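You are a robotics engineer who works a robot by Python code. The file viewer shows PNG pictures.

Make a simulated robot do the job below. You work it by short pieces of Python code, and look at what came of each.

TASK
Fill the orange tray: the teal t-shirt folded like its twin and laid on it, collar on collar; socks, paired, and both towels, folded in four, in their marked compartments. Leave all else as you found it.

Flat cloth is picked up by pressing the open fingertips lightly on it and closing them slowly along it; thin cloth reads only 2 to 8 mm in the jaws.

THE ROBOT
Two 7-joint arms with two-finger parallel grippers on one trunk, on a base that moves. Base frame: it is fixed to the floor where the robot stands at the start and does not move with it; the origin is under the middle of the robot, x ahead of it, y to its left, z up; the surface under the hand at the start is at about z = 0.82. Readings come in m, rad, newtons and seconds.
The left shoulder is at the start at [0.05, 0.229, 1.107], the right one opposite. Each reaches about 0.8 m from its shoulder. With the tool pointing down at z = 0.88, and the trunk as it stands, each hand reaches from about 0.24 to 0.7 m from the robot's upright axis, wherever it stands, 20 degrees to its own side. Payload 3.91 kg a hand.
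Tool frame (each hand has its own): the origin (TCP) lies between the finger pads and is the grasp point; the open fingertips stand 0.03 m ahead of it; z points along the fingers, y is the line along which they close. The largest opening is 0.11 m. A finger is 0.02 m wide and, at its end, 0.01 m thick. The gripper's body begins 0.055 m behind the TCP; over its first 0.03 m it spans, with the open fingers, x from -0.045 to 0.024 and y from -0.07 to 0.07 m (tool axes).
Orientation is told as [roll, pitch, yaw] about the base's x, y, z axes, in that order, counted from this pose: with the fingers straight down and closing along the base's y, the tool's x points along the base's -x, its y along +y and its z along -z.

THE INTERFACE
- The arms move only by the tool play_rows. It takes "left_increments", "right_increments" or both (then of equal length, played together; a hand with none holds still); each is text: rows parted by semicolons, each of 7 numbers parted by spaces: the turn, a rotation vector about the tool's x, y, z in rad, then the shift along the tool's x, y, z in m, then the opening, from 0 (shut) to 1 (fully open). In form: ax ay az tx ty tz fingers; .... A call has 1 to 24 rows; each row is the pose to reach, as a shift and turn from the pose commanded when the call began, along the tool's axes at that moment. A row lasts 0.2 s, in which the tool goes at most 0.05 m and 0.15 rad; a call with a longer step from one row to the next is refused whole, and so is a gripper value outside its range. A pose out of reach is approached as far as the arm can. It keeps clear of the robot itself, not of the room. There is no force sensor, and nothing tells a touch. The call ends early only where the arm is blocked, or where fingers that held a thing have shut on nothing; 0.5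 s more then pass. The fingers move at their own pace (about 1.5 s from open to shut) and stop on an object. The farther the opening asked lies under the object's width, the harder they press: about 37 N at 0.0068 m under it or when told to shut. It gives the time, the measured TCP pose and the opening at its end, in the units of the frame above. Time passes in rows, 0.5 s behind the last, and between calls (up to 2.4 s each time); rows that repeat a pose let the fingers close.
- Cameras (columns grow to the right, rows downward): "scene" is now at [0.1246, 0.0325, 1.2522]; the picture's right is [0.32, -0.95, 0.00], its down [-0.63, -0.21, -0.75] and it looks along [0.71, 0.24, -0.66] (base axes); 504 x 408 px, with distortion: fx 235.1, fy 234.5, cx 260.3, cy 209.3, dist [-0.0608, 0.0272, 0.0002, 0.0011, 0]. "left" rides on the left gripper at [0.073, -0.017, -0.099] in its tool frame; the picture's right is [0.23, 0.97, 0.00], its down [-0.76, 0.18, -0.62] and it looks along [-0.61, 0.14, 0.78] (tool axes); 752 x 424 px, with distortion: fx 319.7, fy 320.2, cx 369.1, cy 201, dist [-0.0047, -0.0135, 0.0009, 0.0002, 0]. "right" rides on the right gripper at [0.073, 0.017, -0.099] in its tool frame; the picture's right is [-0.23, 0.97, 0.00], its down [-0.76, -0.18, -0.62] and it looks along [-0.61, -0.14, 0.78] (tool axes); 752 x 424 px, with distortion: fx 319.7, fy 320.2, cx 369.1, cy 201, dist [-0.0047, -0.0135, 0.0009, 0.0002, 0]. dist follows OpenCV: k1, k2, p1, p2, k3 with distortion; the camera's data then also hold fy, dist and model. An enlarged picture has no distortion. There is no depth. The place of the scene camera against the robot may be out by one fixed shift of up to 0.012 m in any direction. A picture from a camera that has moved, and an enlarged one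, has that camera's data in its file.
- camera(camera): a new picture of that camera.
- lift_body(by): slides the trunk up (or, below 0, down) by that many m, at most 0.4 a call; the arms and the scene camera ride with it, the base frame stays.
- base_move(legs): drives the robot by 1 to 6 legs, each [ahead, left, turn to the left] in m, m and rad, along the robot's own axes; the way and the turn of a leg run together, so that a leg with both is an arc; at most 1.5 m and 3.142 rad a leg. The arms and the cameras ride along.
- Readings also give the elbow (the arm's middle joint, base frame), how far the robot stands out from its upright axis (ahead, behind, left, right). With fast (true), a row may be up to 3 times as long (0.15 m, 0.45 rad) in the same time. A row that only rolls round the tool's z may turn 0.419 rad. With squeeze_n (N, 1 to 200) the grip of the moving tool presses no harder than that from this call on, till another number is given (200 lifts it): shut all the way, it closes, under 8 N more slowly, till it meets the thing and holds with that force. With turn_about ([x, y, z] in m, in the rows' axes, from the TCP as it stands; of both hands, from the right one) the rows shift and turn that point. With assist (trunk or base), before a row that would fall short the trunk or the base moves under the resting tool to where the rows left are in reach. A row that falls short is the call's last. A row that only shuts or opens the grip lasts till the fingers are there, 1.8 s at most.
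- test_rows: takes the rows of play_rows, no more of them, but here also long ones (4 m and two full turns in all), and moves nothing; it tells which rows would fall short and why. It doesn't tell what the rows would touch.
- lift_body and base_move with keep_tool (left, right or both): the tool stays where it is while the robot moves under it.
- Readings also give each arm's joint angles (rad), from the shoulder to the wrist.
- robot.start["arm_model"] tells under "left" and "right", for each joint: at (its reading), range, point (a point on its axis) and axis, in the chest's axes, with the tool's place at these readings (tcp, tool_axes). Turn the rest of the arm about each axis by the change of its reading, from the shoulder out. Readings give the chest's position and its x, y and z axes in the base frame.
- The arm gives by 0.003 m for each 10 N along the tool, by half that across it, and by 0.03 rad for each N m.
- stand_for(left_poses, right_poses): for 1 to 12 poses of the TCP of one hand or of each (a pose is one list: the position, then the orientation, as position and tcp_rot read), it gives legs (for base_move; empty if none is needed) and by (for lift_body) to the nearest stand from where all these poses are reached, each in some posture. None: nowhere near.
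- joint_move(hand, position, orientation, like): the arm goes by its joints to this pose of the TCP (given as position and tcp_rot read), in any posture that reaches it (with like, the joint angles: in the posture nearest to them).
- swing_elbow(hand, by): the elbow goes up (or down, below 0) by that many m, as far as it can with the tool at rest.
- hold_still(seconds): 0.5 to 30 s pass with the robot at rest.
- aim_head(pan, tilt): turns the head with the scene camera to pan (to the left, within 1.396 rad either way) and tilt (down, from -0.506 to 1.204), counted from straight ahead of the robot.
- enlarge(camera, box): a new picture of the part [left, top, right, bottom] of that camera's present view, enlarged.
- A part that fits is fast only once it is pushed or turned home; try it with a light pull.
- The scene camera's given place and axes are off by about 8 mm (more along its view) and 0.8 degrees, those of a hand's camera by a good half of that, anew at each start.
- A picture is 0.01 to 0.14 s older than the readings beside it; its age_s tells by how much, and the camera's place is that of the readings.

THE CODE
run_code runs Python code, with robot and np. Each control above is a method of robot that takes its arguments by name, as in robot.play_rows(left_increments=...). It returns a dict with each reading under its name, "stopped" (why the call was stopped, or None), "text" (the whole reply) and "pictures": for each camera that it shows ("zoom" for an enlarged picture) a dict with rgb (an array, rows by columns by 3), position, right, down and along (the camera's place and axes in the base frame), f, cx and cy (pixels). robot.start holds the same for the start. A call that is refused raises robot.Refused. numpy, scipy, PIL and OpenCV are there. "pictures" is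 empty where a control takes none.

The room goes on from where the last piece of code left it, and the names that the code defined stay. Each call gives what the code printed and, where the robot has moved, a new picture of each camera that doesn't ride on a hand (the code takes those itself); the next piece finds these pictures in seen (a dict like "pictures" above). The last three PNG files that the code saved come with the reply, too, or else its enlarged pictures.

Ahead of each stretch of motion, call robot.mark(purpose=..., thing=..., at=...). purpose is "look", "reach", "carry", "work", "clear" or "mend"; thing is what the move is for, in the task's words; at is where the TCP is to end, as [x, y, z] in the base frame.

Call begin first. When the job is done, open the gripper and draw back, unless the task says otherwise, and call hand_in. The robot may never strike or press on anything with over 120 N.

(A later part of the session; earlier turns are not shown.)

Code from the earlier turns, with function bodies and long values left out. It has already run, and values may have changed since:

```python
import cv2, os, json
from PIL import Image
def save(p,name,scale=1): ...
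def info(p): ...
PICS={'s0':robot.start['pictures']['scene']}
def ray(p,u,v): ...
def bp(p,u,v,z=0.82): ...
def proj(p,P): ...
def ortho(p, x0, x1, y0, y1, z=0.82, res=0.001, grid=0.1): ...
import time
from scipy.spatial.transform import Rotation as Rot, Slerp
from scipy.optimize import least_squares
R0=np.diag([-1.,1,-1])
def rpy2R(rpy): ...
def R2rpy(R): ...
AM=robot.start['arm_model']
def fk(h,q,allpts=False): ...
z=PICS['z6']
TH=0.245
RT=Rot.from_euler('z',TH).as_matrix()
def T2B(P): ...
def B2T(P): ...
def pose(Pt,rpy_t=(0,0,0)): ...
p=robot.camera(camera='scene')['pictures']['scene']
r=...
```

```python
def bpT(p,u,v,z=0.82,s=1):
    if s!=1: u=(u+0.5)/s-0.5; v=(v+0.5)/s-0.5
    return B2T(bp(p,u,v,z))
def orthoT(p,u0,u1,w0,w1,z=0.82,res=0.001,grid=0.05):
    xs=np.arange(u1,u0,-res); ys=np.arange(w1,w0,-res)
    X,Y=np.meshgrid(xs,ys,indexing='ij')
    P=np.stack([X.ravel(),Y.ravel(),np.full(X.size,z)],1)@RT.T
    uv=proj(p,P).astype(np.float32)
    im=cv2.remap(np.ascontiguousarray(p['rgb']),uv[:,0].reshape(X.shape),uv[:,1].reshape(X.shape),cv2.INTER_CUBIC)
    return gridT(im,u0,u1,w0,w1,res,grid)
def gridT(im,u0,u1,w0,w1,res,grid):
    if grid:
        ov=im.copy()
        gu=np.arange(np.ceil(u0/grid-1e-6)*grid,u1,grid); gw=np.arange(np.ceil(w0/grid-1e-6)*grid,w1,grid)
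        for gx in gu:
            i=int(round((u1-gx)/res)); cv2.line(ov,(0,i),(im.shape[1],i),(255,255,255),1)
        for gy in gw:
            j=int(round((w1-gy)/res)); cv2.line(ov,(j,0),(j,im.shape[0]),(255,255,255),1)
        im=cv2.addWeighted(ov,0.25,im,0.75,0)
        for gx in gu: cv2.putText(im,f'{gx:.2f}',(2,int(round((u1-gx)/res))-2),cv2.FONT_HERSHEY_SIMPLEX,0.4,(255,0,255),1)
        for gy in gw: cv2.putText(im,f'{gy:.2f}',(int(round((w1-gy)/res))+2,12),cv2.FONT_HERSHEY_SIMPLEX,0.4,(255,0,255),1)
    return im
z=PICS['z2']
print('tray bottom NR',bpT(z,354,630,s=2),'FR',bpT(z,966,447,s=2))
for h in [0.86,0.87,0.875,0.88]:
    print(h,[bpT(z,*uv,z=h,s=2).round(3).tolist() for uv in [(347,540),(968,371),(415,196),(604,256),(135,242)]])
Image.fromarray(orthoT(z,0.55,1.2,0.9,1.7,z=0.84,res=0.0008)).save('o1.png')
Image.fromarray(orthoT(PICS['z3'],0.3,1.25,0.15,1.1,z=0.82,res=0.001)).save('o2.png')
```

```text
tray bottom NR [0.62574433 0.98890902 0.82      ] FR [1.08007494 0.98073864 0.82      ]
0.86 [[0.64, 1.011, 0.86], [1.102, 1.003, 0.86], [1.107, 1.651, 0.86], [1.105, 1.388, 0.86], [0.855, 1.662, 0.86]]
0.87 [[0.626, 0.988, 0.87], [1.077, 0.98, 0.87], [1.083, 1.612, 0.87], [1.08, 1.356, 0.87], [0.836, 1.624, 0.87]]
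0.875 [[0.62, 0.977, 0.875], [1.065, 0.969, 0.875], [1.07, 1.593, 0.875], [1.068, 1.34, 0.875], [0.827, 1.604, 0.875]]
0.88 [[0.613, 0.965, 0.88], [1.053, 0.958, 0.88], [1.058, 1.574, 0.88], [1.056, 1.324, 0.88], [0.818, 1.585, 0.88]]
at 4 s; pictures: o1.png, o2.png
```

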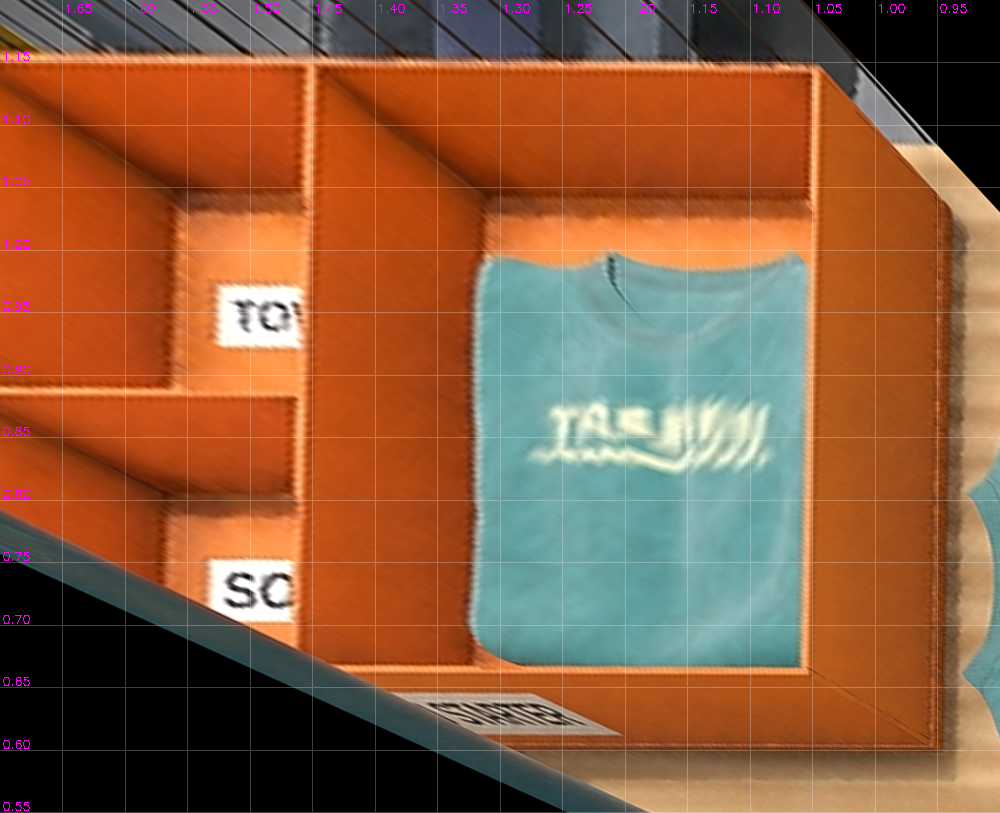

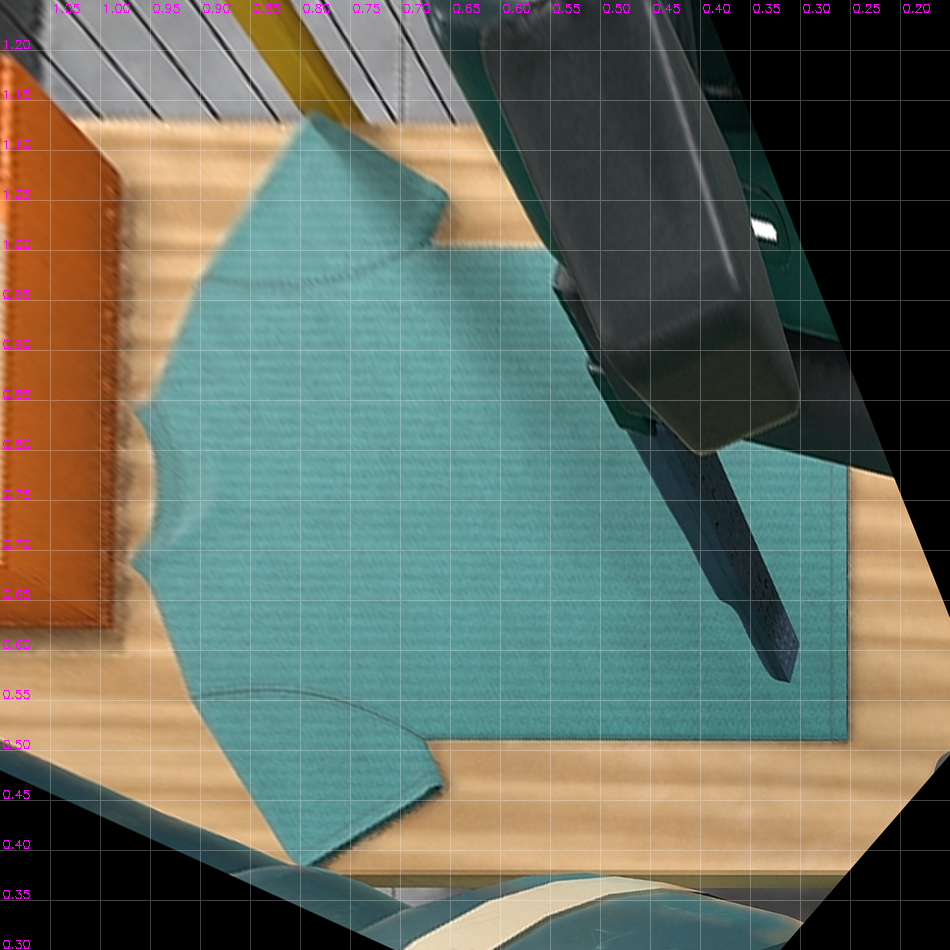

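```python
S={'r':r}
def upd(r):
    if 'left_position' in r: S['r']=r
    return r
def baseT():
    x,y,h=S['r']['robot x, y, heading']; p=B2T([x,y,0]); return np.array([p[0],p[1],h-TH])
def leg_to(U,W,hd=0.0,frm=None):
    b=baseT() if frm is None else np.array(frm)
    th=hd-b[2]; d=Rot.from_euler('z',-b[2]).as_matrix()[:2,:2]@(np.array([U,W])-b[:2])
    if abs(th)>1e-4:
        V=np.array([[np.sin(th)/th,-(1-np.cos(th))/th],[(1-np.cos(th))/th,np.sin(th)/th]]); d=np.linalg.solve(V,d)
    return [float(d[0]),float(d[1]),float(th)]
def status(r=None):
    r=r or S['r']
    s=f"t={r['time']} stopped={r['stopped']} base={baseT().round(3)} chestz={r['chest position'][2]}"
    for h in ['left','right']:
        s+=f"\n {h}: T={B2T(r[h+'_position']).round(4)} rpyT={R2rpy(RT.T@rpy2R(r[h+'_tcp_rot'])).round(3)} open={r[h+'_opening']} elbowT={B2T(r[h+'_elbow']).round(3)} q={r[h+'_joint angles']}"
    print(s)
def shot(name,cam='scene',scale=2):
    p=robot.camera(camera=cam)['pictures'][cam]; PICS[name]=p
    if scale: save(p,name+'.png',scale)
    return p
def zoomT(name,pts,cam='scene',scale=2,margin=6):
    p=robot.camera(camera=cam)['pictures'][cam]
    uv=proj(p,np.array(pts)@RT.T); H,W=p['rgb'].shape[:2]
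    box=[int(max(0,uv[:,0].min()-margin)),int(max(0,uv[:,1].min()-margin)),int(min(W,uv[:,0].max()+margin)),int(min(H,uv[:,1].max()+margin))]
    z=robot.enlarge(camera=cam,box=box)['pictures']['zoom']; PICS[name]=z
    if scale: save(z,name+'.png',scale)
    return z
def boxpts(u0,u1,w0,w1,z0=0.82,z1=None):
    return [[u,w,z] for u in (u0,u1) for w in (w0,w1) for z in ((z0,) if z1 is None else (z0,z1))]
robot.mark(purpose='look',thing='twin t-shirt in the orange tray',at=list(T2B([0.38,1.22,1.084])))
upd(robot.aim_head(pan=0.25,tilt=0.68))
lg=leg_to(0.10,1.02); print(lg)
r=upd(robot.base_move(legs=[lg])); print(r['text']); status()
p=shot('s4')
z=zoomT('z7',boxpts(0.62,1.08,0.98,1.37,0.82,0.87))
```

```text
[-0.029032298183128868, 1.0280107640348908, 0.25]
time: 15.0
left_position: [0.0534, 1.2967, 1.0837]
left_tcp_rot: [0.003, 0.0, 0.271]
left_opening: 0.1102
left_joint angles: [-0.347, 2.22, 0.901, 2.304, -0.827, 1.473, -2.035]
left_elbow: [-0.1589, 1.508, 1.2911]
right_position: [0.2487, 1.0778, 1.0258]
right_tcp_rot: [-0.002, 0.002, 0.262]
right_opening: 0.1102
right_joint angles: [1.719, 0.424, -1.4, 1.773, -1.386, 1.77, -1.763]
right_elbow: [0.2499, 0.784, 1.153]
trunk travel left (down, up): [-0.327, 0.176]
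robot x, y, heading: [-0.1665, 1.025, 0.26]
stands out: [0.46, 0.3, 0.54, 0.4]
chest position: [-0.1633, 1.0242, 1.1069]
chest axes: [[0.9661, 0.2583, -0.0002], [-0.2583, 0.9661, -0.0005], [0.0, 0.0005, 1.0]]
head pan, tilt: [0.248, 0.681]
t=15.0 stopped=None base=[0.087 1.035 0.015] chestz=1.1069
 left: T=[0.3663 1.245  1.0837] rpyT=[0.003 0.    0.026] open=0.1102 elbowT=[0.212 1.502 1.291] q=[-0.347, 2.22, 0.901, 2.304, -0.827, 1.473, -2.035]
 right: T=[0.5027 0.9853 1.0258] rpyT=[-0.002  0.002  0.017] open=0.1102 elbowT=[0.433 0.7   1.153] q=[1.719, 0.424, -1.4, 1.773, -1.386, 1.77, -1.763]
at 15 s; pictures: scene, s4.png, z7.png
```

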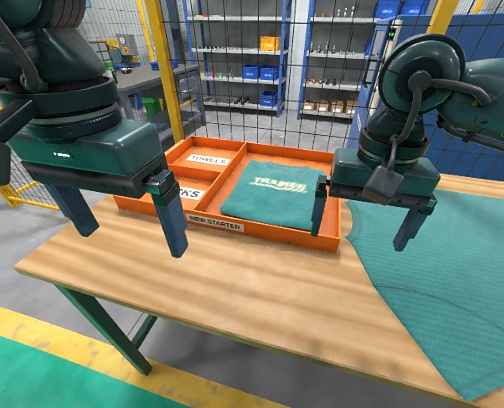

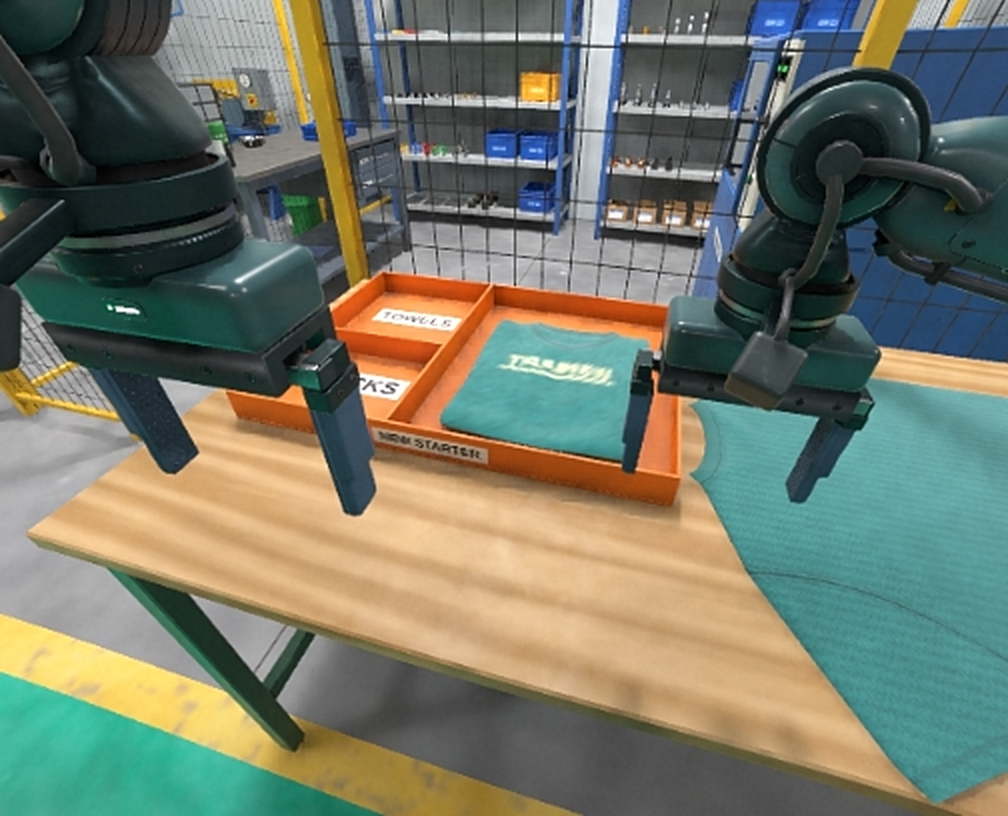

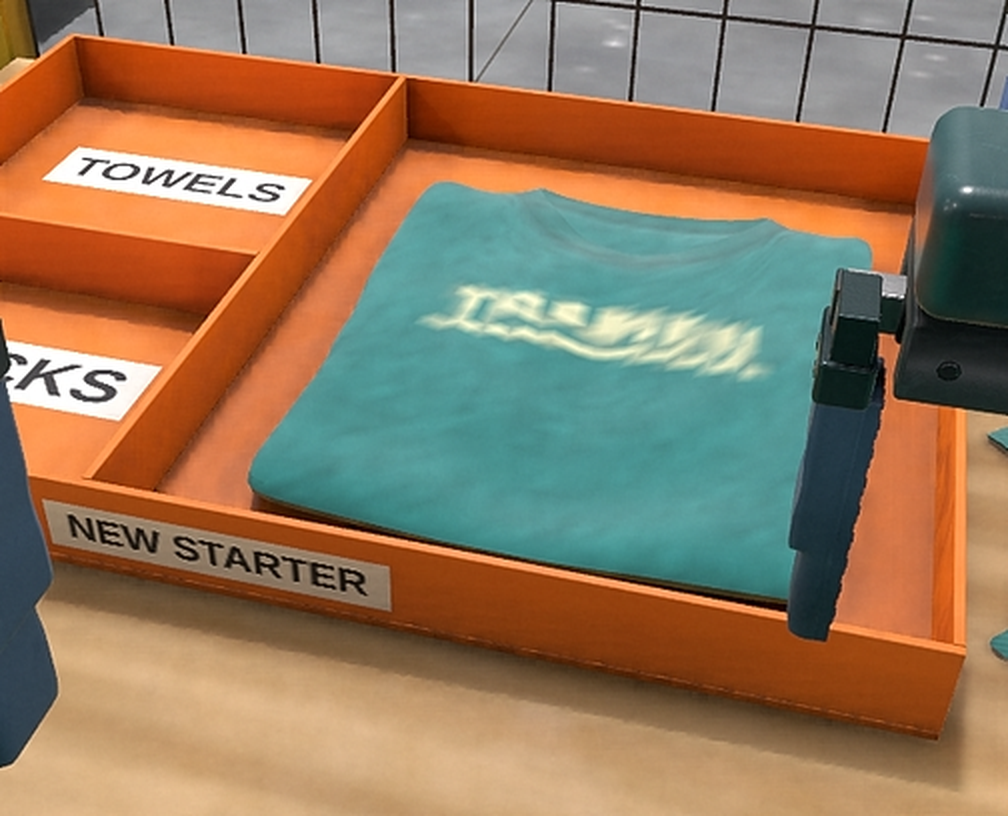

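```python
def tri(obs):
    A=np.zeros((3,3)); b=np.zeros(3)
    L=[]
    for p,u,v,s in obs:
        if s!=1: u=(u+0.5)/s-0.5; v=(v+0.5)/s-0.5
        d=ray(p,u,v); d/=np.linalg.norm(d); M=np.eye(3)-np.outer(d,d); A+=M; b+=M@np.array(p['position']); L.append((M,np.array(p['position'])))
    X=np.linalg.solve(A,b)
    return B2T(X).round(4), np.round([np.linalg.norm(M@(X-o)) for M,o in L],4)
z2,z7=PICS['z2'],PICS['z7']
for nm,a,b in [('NRbot',(354,630),(937,738)),('NRtop',(347,540),(966,648)),('FLtop',(415,196),(76,34)),('Fdiv',(604,256),(402,75)),('label',(133,492),(391,612)),('neckL',(640,362),(543,189)),('neckR',(790,415),(768,219)),('twFL',(548,332),(440,182)),('twNL',(152,420),(250,475)),('T',(432,382),(458,287))]:
    print(nm,*tri([(z2,*a,2),(z7,*b,2)]))
Image.fromarray(orthoT(z7,0.55,1.2,0.9,1.7,z=0.845,res=0.0008)).save('o1.png')
Image.fromarray(orthoT(PICS['s4'],0.3,1.3,0.6,1.9,z=0.82,res=0.0012,grid=0.1)).save('o2.png')
z=zoomT('z8',boxpts(0.85,1.05,1.0,1.35,0.84))
print(bpT(PICS['s4'],298,748,0,2))
```

```text
NRbot [0.6226 0.9832 0.8229] [0.0002 0.0002]
NRtop [0.6238 0.9825 0.8729] [0.0007 0.0007]
FLtop [1.0738 1.5964 0.8769] [0.0031 0.0031]
Fdiv [1.0802 1.3555 0.8719] [0.0018 0.0018]
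label [0.6179 1.2124 0.8375] [0.0014 0.0014]
neckL [1.0228 1.2422 0.8297] [0.0024 0.0024]
neckR [1.033  1.0965 0.8242] [0.0015 0.0015]
twFL [0.9869 1.3012 0.8447] [0.0022 0.0022]
twNL [0.6786 1.3015 0.8461] [0.0018 0.0018]
T [0.857  1.2521 0.8485] [0.0045 0.0045]
[0.41157671 1.6487057  0.        ]
at 15 s; pictures: o1.png, o2.png, z8.png
```

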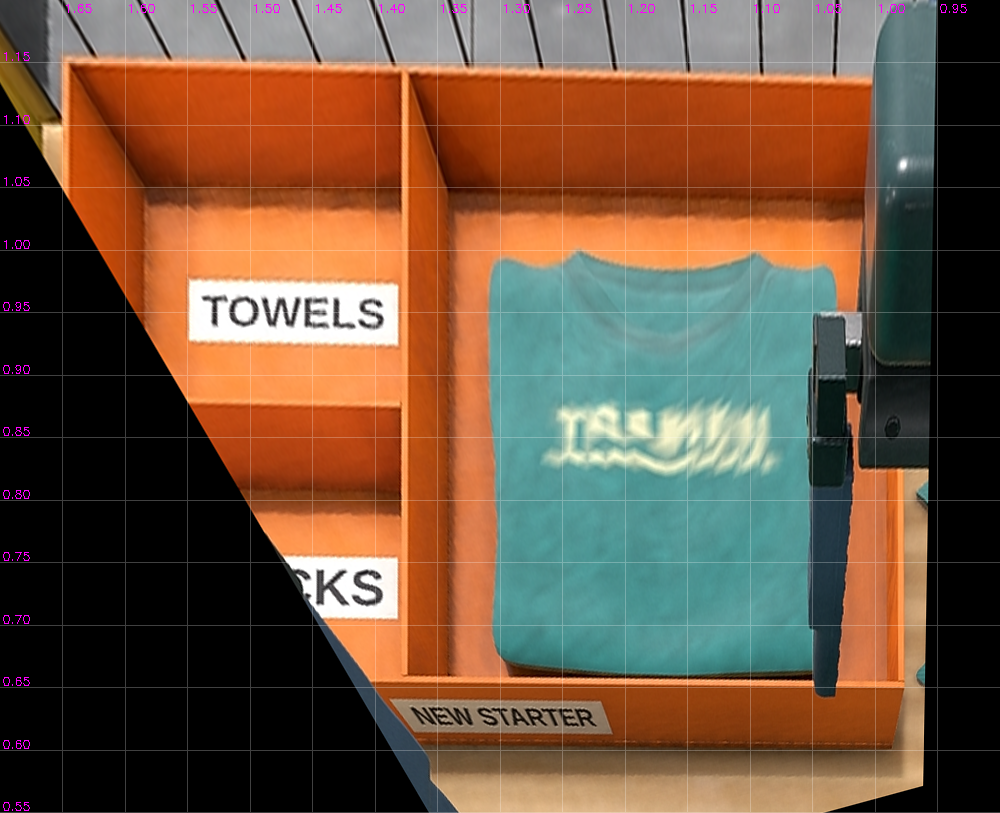

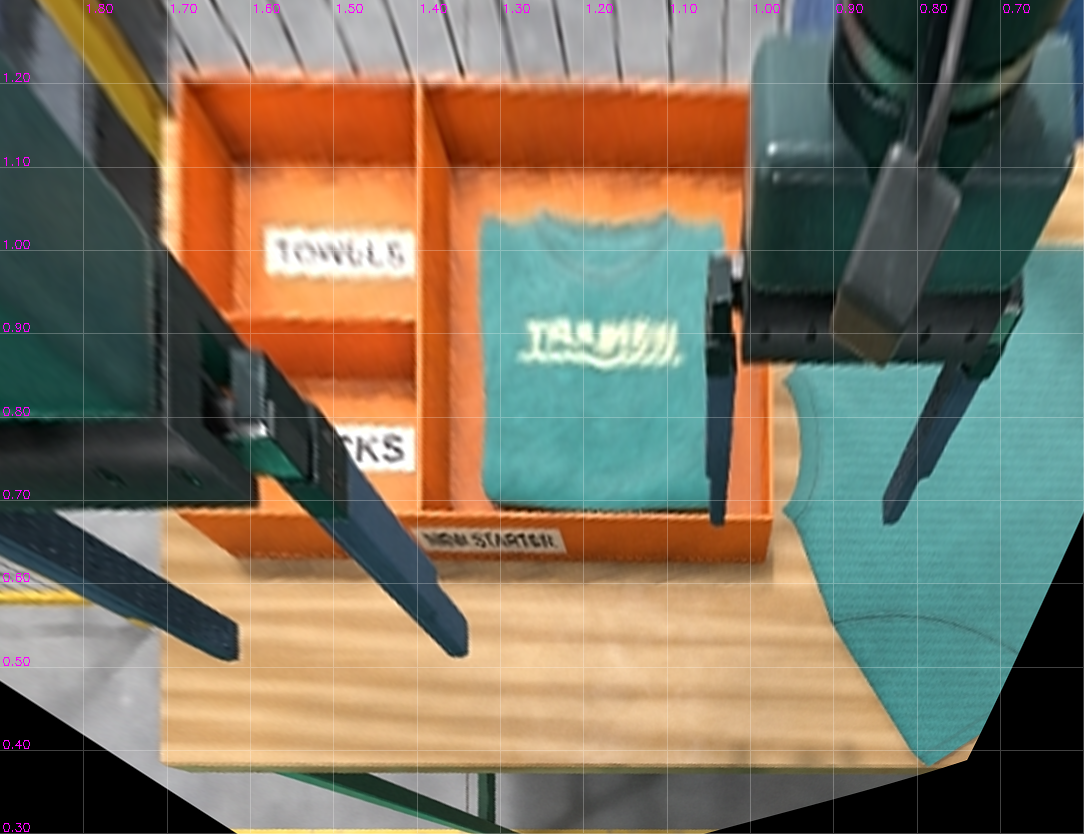

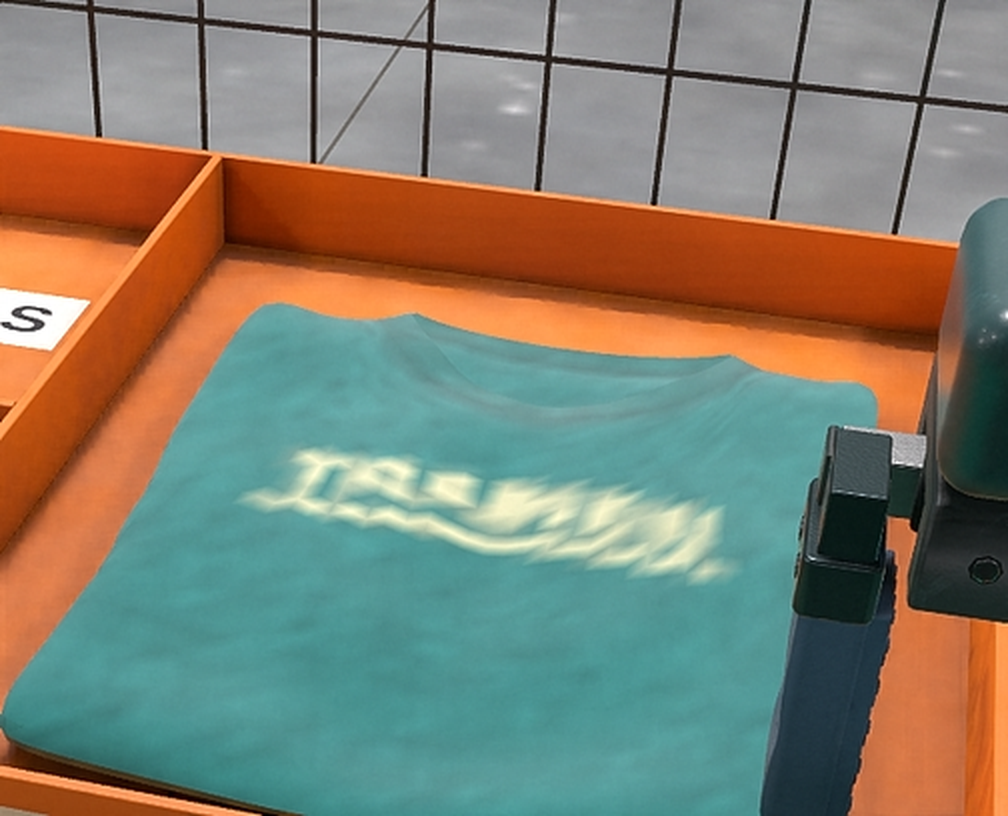

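```python
z=zoomT('z9',boxpts(0.37,0.95,0.6,1.0),scale=0)
robot.mark(purpose='reach',thing='teal t-shirt',at=list(T2B([0.25,0.727,1.084])))
lg=leg_to(-0.03,0.52); print(lg)
r=upd(robot.base_move(legs=[lg]))
upd(robot.aim_head(pan=0.0,tilt=0.68)); status()
p=shot('s5')
z=zoomT('z10',boxpts(0.36,1.15,0.15,1.0))
Image.fromarray(orthoT(z,0.3,1.25,0.1,1.1,z=0.822,res=0.001)).save('o2.png')
```

```text
[-0.12095099570651043, -0.5138885413185595, -0.015000000000000013]
t=21.3 stopped=None base=[-0.026  0.517  0.01 ] chestz=1.1069
 left: T=[0.2528 0.72   1.0838] rpyT=[0.004 0.    0.013] open=0.1102 elbowT=[0.101 0.979 1.291] q=[-0.347, 2.22, 0.901, 2.304, -0.827, 1.473, -2.035]
 right: T=[0.3858 0.4588 1.0256] rpyT=[-0.     0.002  0.005] open=0.1102 elbowT=[0.313 0.174 1.153] q=[1.719, 0.424, -1.4, 1.773, -1.386, 1.77, -1.763]
at 21 s; pictures: scene, s5.png, z10.png, o2.png
```

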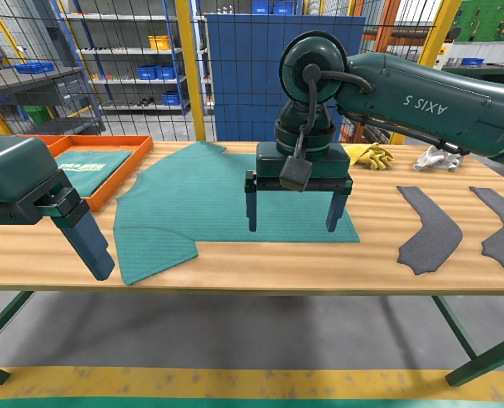

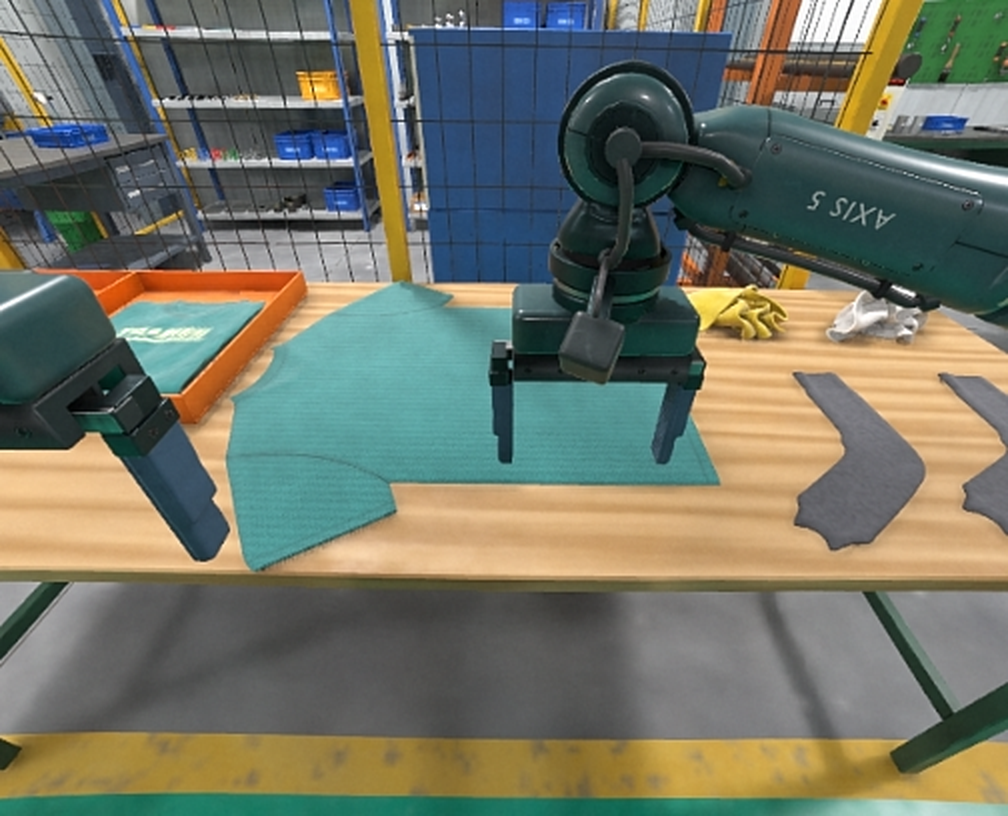

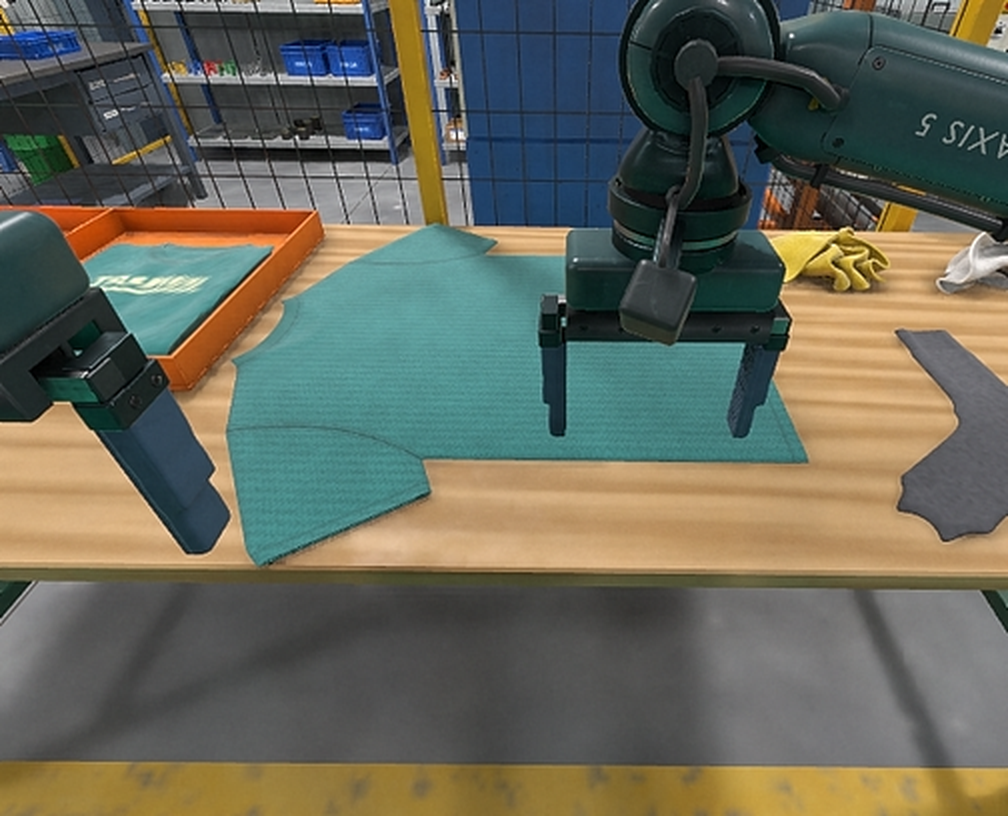

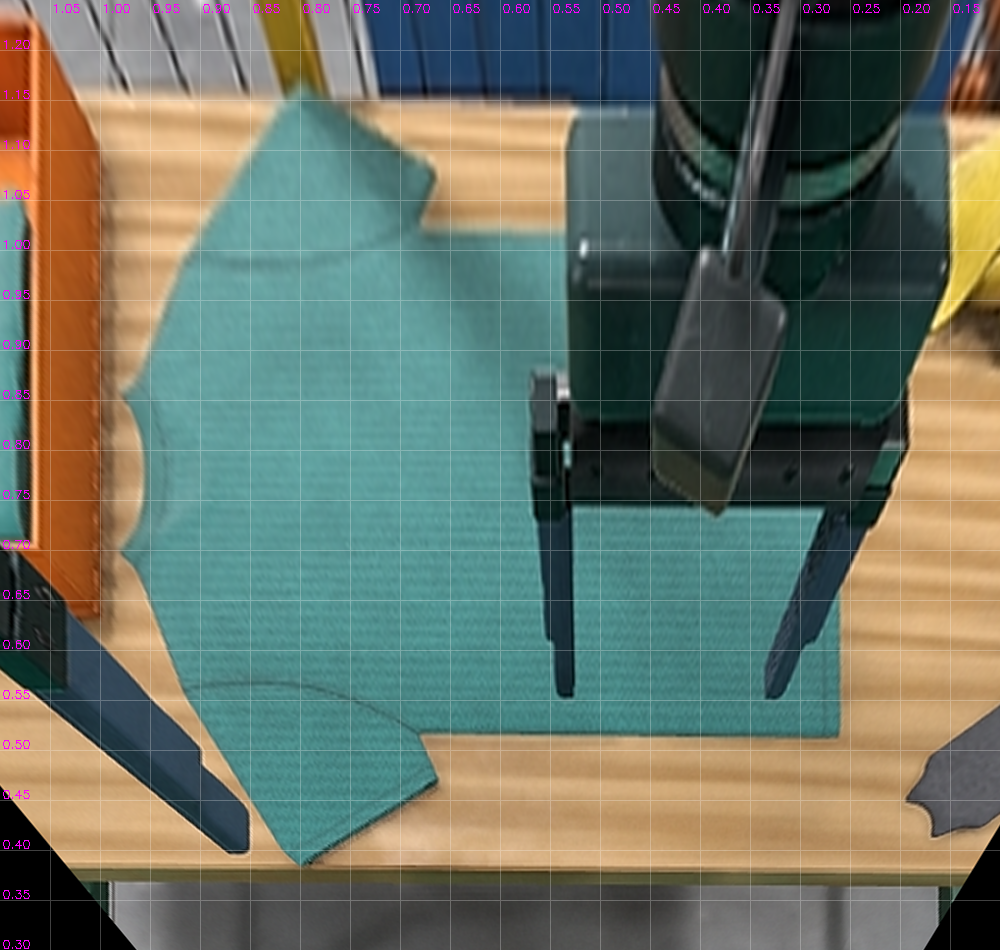

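```python
def toolT(h,r=None):
    r=r or S['r']; return B2T(r[h+'_position']), RT.T@rpy2R(r[h+'_tcp_rot'])
def finger_pts(h,r=None):
    r=r or S['r']; P,R=toolT(h,r); o=r[h+'_opening']/2
    return np.array([P+R@np.array([x,s*(o+t),zz]) for s in (1,-1) for zz in (0.03,0.0) for x,t in ((0.01,0),(0.01,0.01),(-0.01,0.01),(-0.01,0))])
def overlay(p,name,pts,scale=2,color=(255,0,0)):
    im=cv2.resize(np.ascontiguousarray(p['rgb']),None,fx=scale,fy=scale,interpolation=cv2.INTER_CUBIC)
    for u,v in proj(p,np.array(pts)@RT.T):
        cv2.circle(im,(int(round((u+0.5)*scale-0.5)),int(round((v+0.5)*scale-0.5))),2,color,-1)
    Image.fromarray(im).save(name+'.png')
RD={'s5':S['r']}
z=zoomT('z11',finger_pts('right'),scale=0,margin=10); overlay(z,'z11',finger_pts('right'))
z=zoomT('z12',finger_pts('left')[8:],scale=0,margin=25); overlay(z,'z12',finger_pts('left'))
z=zoomT('z13',boxpts(0.62,1.15,0.6,1.0))
```

```text
at 21 s; pictures: z11.png, z12.png, z13.png
```

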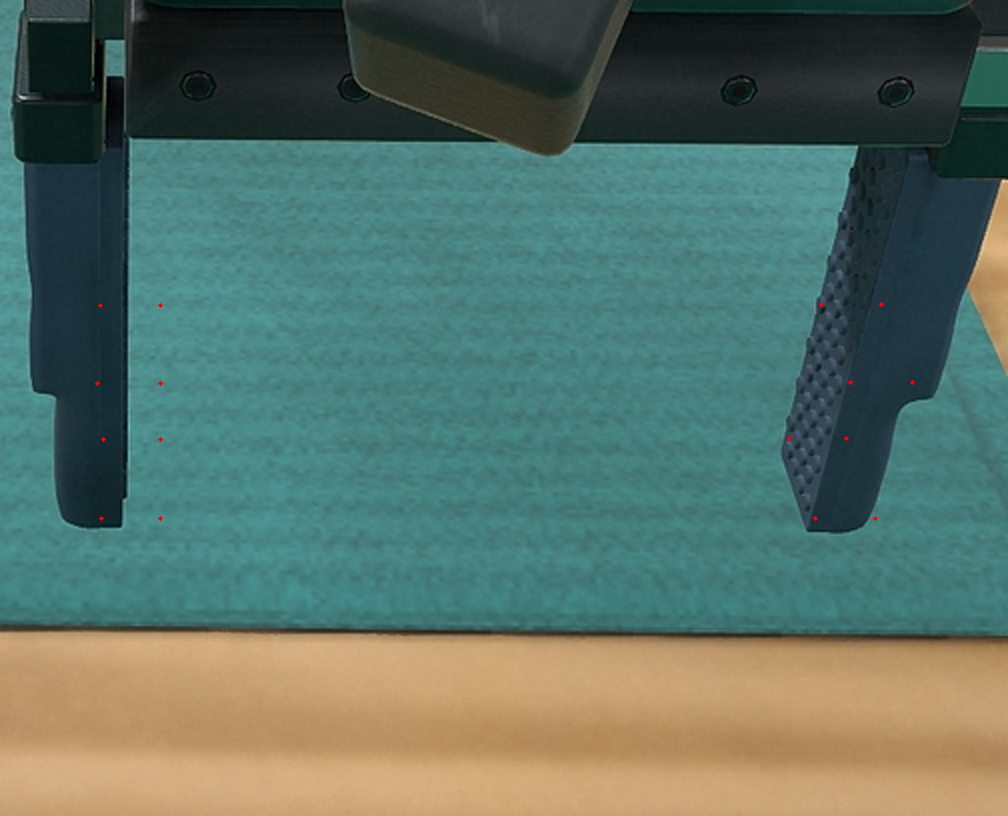

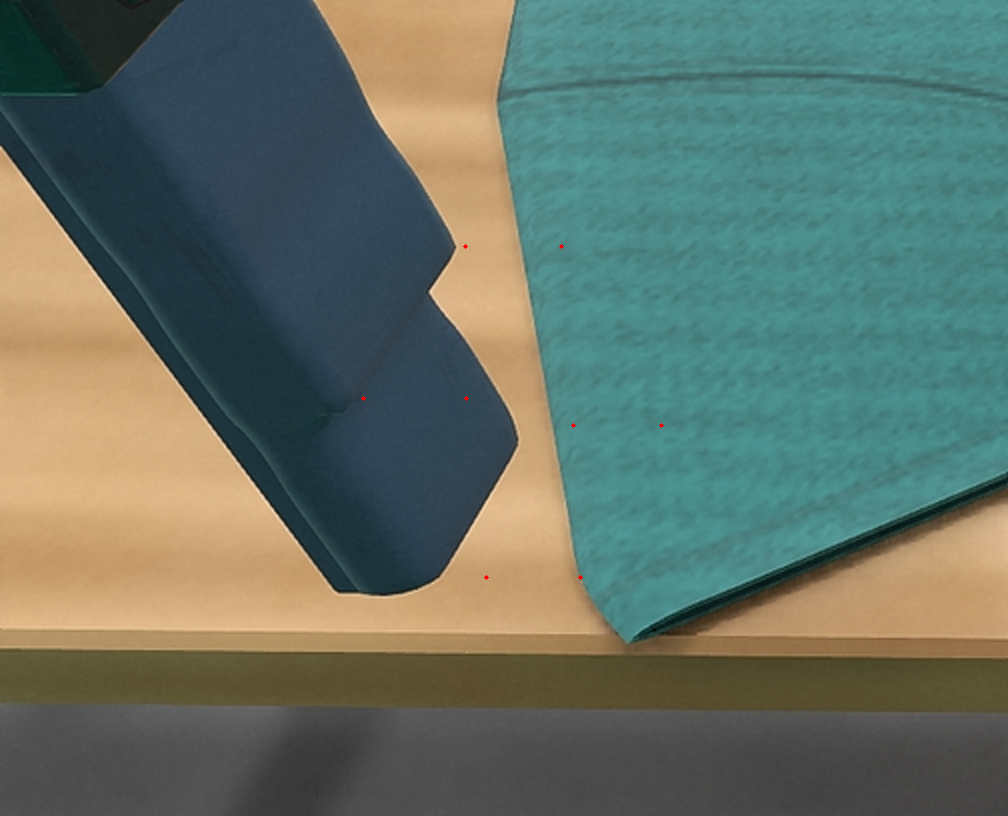

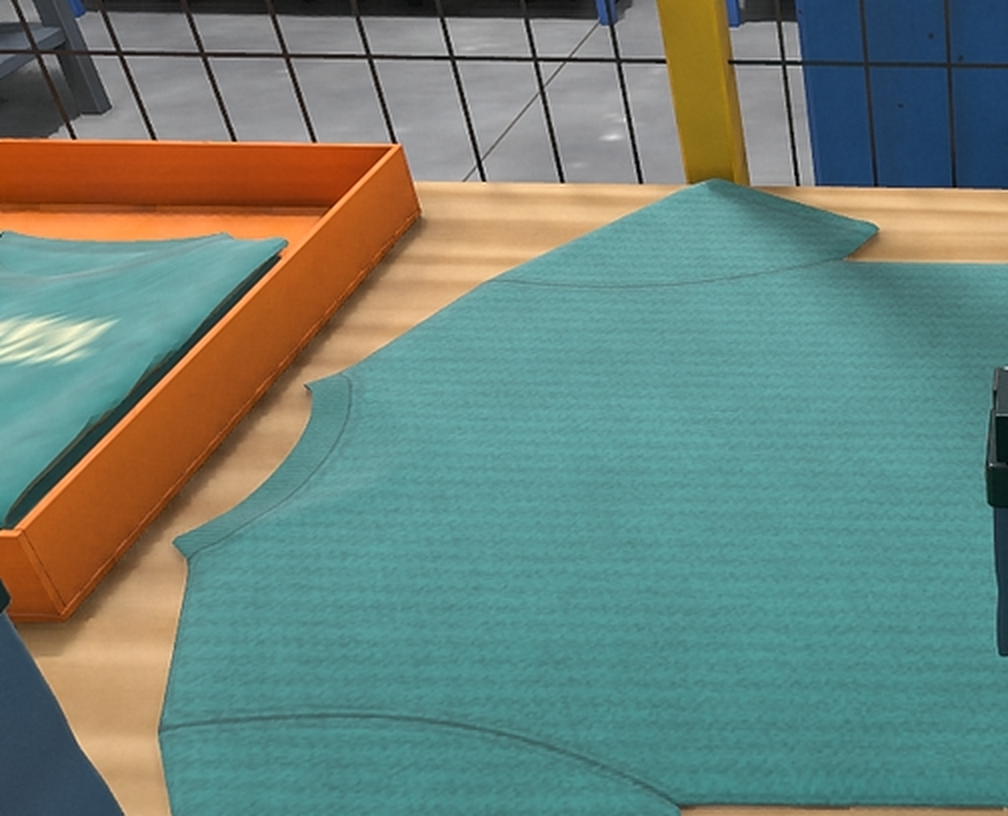

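```python
def corr(p,x):
    M=np.stack([p['right'],p['down'],p['along']],1).astype(float)
    q=dict(p); M2=M@Rot.from_rotvec(x[:3]).as_matrix()
    q['position']=np.array(p['position'])+M@x[3:6]
    q['right'],q['down'],q['along']=M2[:,0],M2[:,1],M2[:,2]
    return q
OBS=[] # (pic, name, u, v) at 2x
def add(pic,**k):
    for n,(u,v) in k.items(): OBS.append((pic,n,(u+0.5)/2-0.5,(v+0.5)/2-0.5))
add('z3',hemN=(722,674),pitN=(264,368),slNl=(228,398),neckN=(233,202),slFl=(683,200),pitF=(645,206),NRb=(172,210),FRb=(479,121),NRt=(169,167),FRt=(481,83),shN=(160,256))
add('z2',NRb=(354,630),NRt=(347,540),FRb=(966,447),FRt=(968,371),FLt=(415,196),Fdiv=(604,256),label=(133,492),neckN=(470,611),neckF=(693,545),shN=(313,720))
add('z7',NRb=(937,738),NRt=(966,648),FLt=(76,34),Fdiv=(402,75),label=(391,612),neckF=(988,435),neckN=(991,648))
add('z10',hemN=(808,461),pitN=(423,459),slNl=(431,493),slNu=(261,566),shN=(226,431),neckN=(232,361),NRb=(189,390),FRb=(325,236),FRt=(320,211))
add('z13',pitN=(679,805),shN=(160,729),neckN=(173,542),neckF=(305,386),slFl=(879,230),pitF=(846,261),NRb=(66,619),NRt=(22,531),FRb=(422,216),FRt=(401,144))
add('z12',slNu=(630,641),shN=(498,100))
add('s4',slNu=(934,802),shN=(748,574),neckN=(691,473),neckF=(692,405),NRb=(673,505),legL=(298,750))
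add('s2',hemN=(254,474),toeA=(301,514),toeB=(317,541),cuffL=(440,340),legR=(655,718))
add('z6',toeA=(94,553),toeB=(134,615),cuffL=(415,157))
add('z10',toeA=(896,510),toeB=(946,541),cuffL=(895,331))
add('s5',legR=(905,772))
ONTAB=dict(NRb=0,FRb=0,hemN=.002,pitN=.002,slNl=.002,neckN=.002,neckF=.002,slNu=.002,shN=.003,pitF=.002,toeA=.003,toeB=.003,cuffL=.003)
TOP=['NRt','FRt','FLt','Fdiv']
FING=[('z11','right',RD['s5'],(0.01,1,0.03),(124,527)),('z11','right',RD['s5'],(0.01,-1,0.03),(808,531)),('z11','right',RD['s5'],(-0.01,-1,0.03),(782,455)),('z12','left',RD['s5'],(0.01,-1,0.03),(338,592))]
STAND={'z2':0,'z3':0,'s2':0,'z6':0,'z7':1,'s4':1,'z10':2,'z11':2,'z12':2,'z13':2,'s5':2}
names=sorted(set(o[1] for o in OBS))
def init(n):
    o=[(PICS[a],u,v,1) for a,b,u,v in OBS if b==n]
    if n.startswith('leg'): return bp(o[0][0],o[0][1],o[0][2],0)
    return bp(o[0][0],o[0][1],o[0][2],0.87 if n in TOP else 0.82)
X0=np.concatenate([np.zeros(6),[0.82,0.87,0.0],np.zeros(6)]+[init(n) for n in names])
def res(X,verbose=False):
    x=X[:6]; zt,ztop,ins=X[6:9]; st=np.vstack([np.zeros(3),X[9:15].reshape(2,3)]); PP=dict(zip(names,X[15:].reshape(-1,3)))
    out=[]
    for a,n,u,v in OBS:
        q=corr(PICS[a],x); d=st[STAND[a]]
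        P=PP[n]; c=np.array(PICS[a]['position']); P=c+Rot.from_euler('z',d[2]).as_matrix()@(P-c)+[d[0],d[1],0]
        e=(proj(q,P)[0]-[u,v])/q['f']; sig=np.hypot(0.7/q['f'],0.0012)
        out+=list(e/sig)
        if verbose and np.abs(e/sig).max()>1.5: print(a,n,(e/sig).round(1))
    for n,dz in ONTAB.items(): out.append((PP[n][2]-zt-dz)/0.001)
    for n in TOP: out.append((PP[n][2]-ztop)/0.0005)
    for n in ['legL','legR']: out.append(PP[n][2]/0.002)
    for a,h,r_,(fx,s,fz),(u,v) in FING:
        P,R=toolT(h,r_); P=RT@(P+R@np.array([fx,s*(r_[h+'_opening']/2+ins),fz])); q=corr(PICS[a],x)
        dist=np.linalg.norm(P-q['position'])
        e=(proj(q,P)[0]-[(u+.5)/2-.5,(v+.5)/2-.5])/q['f']*dist; out+=list(e/0.003)
        if verbose: print('fing',h,e.round(4))
    out+=list(x[:3]/0.012)+list(x[3:]/0.009)+[(zt-0.82)/0.005,ins/0.002]+list((st[1:]/[0.002,0.002,0.002]).ravel())
    return np.array(out)
sol=least_squares(res,X0,loss='soft_l1'); X=sol.x
res(X,True)
cov=np.linalg.inv(sol.jac.T@sol.jac); print(X[:15].round(4)); print(np.sqrt(np.diag(cov))[:15].round(4))
for n,P in zip(names,X[15:].reshape(-1,3)): print(n,B2T(P).round(4))
CAL=X[:6].copy()
```

```text
z3 NRt [ 1.9 -0.7]
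z3 shN [-3.  -0.3]
z7 neckN [ 0.4 -2. ]
z12 shN [ 0.3 -1.6]
s4 neckF [-2.   0.2]
s2 legR [-1.6  0.1]
fing right [0.0007 0.0009]
fing right [0.0004 0.0007]
fing right [ 0.0002 -0.0005]
fing left [-0.0001  0.0046]
[ 5.000e-04  1.130e-02 -6.000e-03  8.000e-04 -7.000e-04  1.550e-02
  8.168e-01  8.665e-01  1.000e-04 -3.000e-04  6.000e-04  1.000e-04
  1.000e-04  6.000e-04  2.000e-04]
[0.0013 0.0024 0.0015 0.0017 0.0017 0.002  0.0023 0.0026 0.0013 0.0018
 0.002  0.0017 0.001  0.0013 0.0014]
FLt [1.0921 1.5903 0.8665]
FRb [1.0917 0.9755 0.8166]
FRt [1.0909 0.9756 0.8665]
Fdiv [1.0922 1.3468 0.8664]
NRb [0.6357 0.9783 0.8175]
NRt [0.6375 0.9778 0.8665]
cuffL [0.7831 0.0449 0.8203]
hemN [0.5224 0.2549 0.8188]
label [0.6336 1.2074 0.8289]
legL [ 0.4256  1.6262 -0.    ]
legR [ 4.157e-01 -3.684e-01 -4.000e-04]
neckF [0.8479 0.9557 0.8188]
neckN [0.6942 0.9565 0.8188]
pitF [1.0184 0.6652 0.8189]
pitN [0.5209 0.6687 0.8187]
shN [0.5614 0.8974 0.8191]
slFl [1.06   0.6471 0.822 ]
slNl [0.4747 0.6507 0.8189]
slNu [0.3922 0.7851 0.8184]
toeA [0.4585 0.1879 0.8191]
toeB [0.4213 0.1608 0.8201]
at 21 s; pictures: none, as the robot has not moved
```

```python
RAW=dict(PICS)
for k in list(PICS): PICS[k]=corr(RAW[k],CAL)
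ZT=0.817
def shot(name,cam='scene',scale=2):
    p=robot.camera(camera=cam)['pictures'][cam]; RAW[name]=p; RD[name]=S['r']
    if cam=='scene': p=corr(p,CAL)
    PICS[name]=p
    if scale: save(p,name+'.png',scale)
    return p
def zoomT(name,pts,cam='scene',scale=2,margin=6):
    p=robot.camera(camera=cam)['pictures'][cam]
    if cam=='scene': p=corr(p,CAL)
    uv=proj(p,np.array(pts)@RT.T); H,W=p['rgb'].shape[:2]
    box=[int(max(0,uv[:,0].min()-margin)),int(max(0,uv[:,1].min()-margin)),int(min(W,uv[:,0].max()+margin)),int(min(H,uv[:,1].max()+margin))]
    z=robot.enlarge(camera=cam,box=box)['pictures']['zoom']; RAW[name]=z; RD[name]=S['r']
    if cam=='scene': z=corr(z,CAL)
    PICS[name]=z
    if scale: save(z,name+'.png',scale)
    return z
def top(name,p,u0,u1,w0,w1,z=None,res=0.001,grid=0.05):
    Image.fromarray(orthoT(p,u0,u1,w0,w1,z=ZT+0.002 if z is None else z,res=res,grid=grid)).save(name+'.png')
def ori(yaw=0,lean=0,leandir=0.0):
    # tool down, turned by yaw; then fingers leaned by `lean` rad toward table direction `leandir` (0=+U, pi/2=+W)
    ax=np.array([np.sin(leandir),-np.cos(leandir),0])
    return Rot.from_rotvec(ax*lean).as_matrix()@Rot.from_euler('z',yaw).as_matrix()@R0
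CMD={}
def sync(hs=('left','right')):
    for h in hs:
        P,R=toolT(h); o=CMD[h][2] if h in CMD else S['r'][h+'_opening']
        CMD[h]=(P+0.03*R[:,2],R,min(o,0.11))   # tip point, rotation, opening in m
sync()
def mkrows(h,seq,c=None):
    Pc,Rc,_=c or CMD[h]; Pc=Pc-0.03*Rc[:,2]; out=[]
    for P,R,o in seq:
        t=Rc.T@(np.array(P)-0.03*R[:,2]-Pc); a=Rot.from_matrix(Rc.T@R).as_rotvec()
        out.append(' '.join(f'{v:.5f}' for v in [*a,*t,min(1,max(0,o/0.11))]))
    return '; '.join(out)
from scipy.interpolate import PchipInterpolator
def traj(ways,step=0.04,rstep=0.13,ostep=0.02,n=None,start=None,smooth=True):
    # ways: {hand:[(tip,R,open),...]} equal length; returns {hand:[rows]}
    hs=list(ways); W={h:[(start or CMD)[h]]+list(ways[h]) for h in hs}; m=len(W[hs[0]])
    st=np.broadcast_to(step,(m-1,))
    def tcp(w): return np.array(w[0])-0.03*w[1][:,2]
    d=[max(max(np.linalg.norm(tcp(W[h][i+1])-tcp(W[h][i]))/st[i],np.linalg.norm(Rot.from_matrix(W[h][i][1].T@W[h][i+1][1]).as_rotvec())/rstep,abs(W[h][i+1][2]-W[h][i][2])/ostep,1e-3) for h in hs) for i in range(m-1)]
    T=np.concatenate([[0],np.cumsum(d)]); N=n or int(np.ceil(T[-1]))
    while True:
        ts=np.linspace(0,T[-1],N+1); out={}; ok=True
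        for h in hs:
            PP=np.array([w[0] for w in W[h]],float)
            P=PchipInterpolator(T,PP)(ts) if smooth else np.stack([np.interp(ts,T,PP[:,k]) for k in range(3)],1)
            R=Slerp(T,Rot.from_matrix([w[1] for w in W[h]]))(np.clip(ts,0,T[-1])).as_matrix(); O=np.interp(ts,T,[w[2] for w in W[h]])
            C=P-0.03*R[:,:,2]
            if np.linalg.norm(np.diff(C,axis=0),axis=1).max()>0.049 or max(np.linalg.norm(Rot.from_matrix(R[i].T@R[i+1]).as_rotvec()) for i in range(N))>0.147: ok=False
            out[h]=[(P[i],R[i],O[i]) for i in range(1,N+1)]
        if ok: return out
        N+=1
def play(tr,**kw):
    hs=list(tr); N=len(tr[hs[0]]); k=int(np.ceil(N/24)); idx=np.linspace(0,N,k+1).round().astype(int)
    for a,b in zip(idx[:-1],idx[1:]):
        r=upd(robot.play_rows(**{h+'_increments':mkrows(h,tr[h][a:b]) for h in hs},**kw))
        for h in hs: CMD[h]=tr[h][b-1]
        err={h:toolT(h)[0]+0.03*toolT(h)[1][:,2]-CMD[h][0] for h in hs}
        if r['stopped'] or max(np.linalg.norm(e) for e in err.values())>0.012:
            print('STOP/ERR',r['stopped'],err); print(r['text']); sync(hs); return False
    print('rows',N,'err',{h:e.round(4).tolist() for h,e in err.items()},'open',{h:r[h+'_opening'] for h in hs})
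    return True
def test(tr):
    hs=list(tr); N=len(tr[hs[0]]); idx=np.unique(np.linspace(0,N-1,min(N,24)).round().astype(int))
    r=robot.test_rows(**{h+'_increments':mkrows(h,[tr[h][i] for i in idx]) for h in hs}); print('test',N,':',r['text']); return r
def mark(purpose,thing,tip,R=None):
    P=np.array(tip,float)-(0.03*R[:,2] if R is not None else np.array([0,0,-0.03]))
    robot.mark(purpose=purpose,thing=thing,at=[float(v) for v in T2B(P)])
def tipT(h):
    P,R=toolT(h); return P+0.03*R[:,2]
def cat(*trs): return {h:sum([t[h] for t in trs],[]) for h in trs[0]}
def end(tr): return {**CMD,**{h:tr[h][-1] for h in tr}}
z2,z7=PICS['z2'],PICS['z7']
for nm,a,b in [('neckL',(640,362),(543,189)),('neckR',(790,415),(768,219)),('twFL',(548,332),(440,182)),('twNL',(152,420),(250,475)),('T',(432,382),(458,287))]:
    print(nm,*tri([(z2,*a,2),(z7,*b,2)]))
top('o1',z7,0.6,1.15,0.95,1.62,z=0.838,res=0.0007)
# grasp design
c0=np.array([0.4747,0.6507]); c1=np.array([0.391,0.787]); e=(c1-c0)/np.linalg.norm(c1-c0); nrm=np.array([e[1],-e[0]]); yawS=np.arctan2(-e[0],e[1])
gL=c0+e*0.098+nrm*0.016; gR=np.array([0.5215+0.014,0.255+0.040]); print(gL,gR,yawS)
OP=0.056
pre=traj({'left':[([*(gL+[-0.02,0]),ZT+0.08],ori(yawS*0.9),OP),([*gL,ZT+0.012],ori(yawS),OP)],'right':[([*(gR+[-0.02,0.02]),ZT+0.08],ori(0),OP),([*gR,ZT+0.012],ori(0),OP)]})
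pull=traj({'left':[([0.26,0.72,ZT+0.08],ori(yawS),0),([0.28,0.72,ZT+0.14],ori(yawS),0)],'right':[([0.33,0.28,ZT+0.05],ori(0),0),([0.35,0.28,ZT+0.07],ori(0),0)]},start=end(pre))
test(cat(pre,pull))
```

```text
neckL [1.0369 1.2355 0.8236] [0.0007 0.0007]
neckR [1.0457 1.09   0.8197] [0.0002 0.0002]
twFL [1.0017 1.2949 0.8376] [0.0005 0.0005]
twNL [0.695  1.2972 0.8367] [0.0001 0.0001]
T [0.8721 1.2467 0.8409] [0.003 0.003]
[0.43705153 0.74258358] [0.5355 0.295 ] 0.5507129389817005
test 19 : every row is in reach
at 21 s; pictures: scene, o1.png
```

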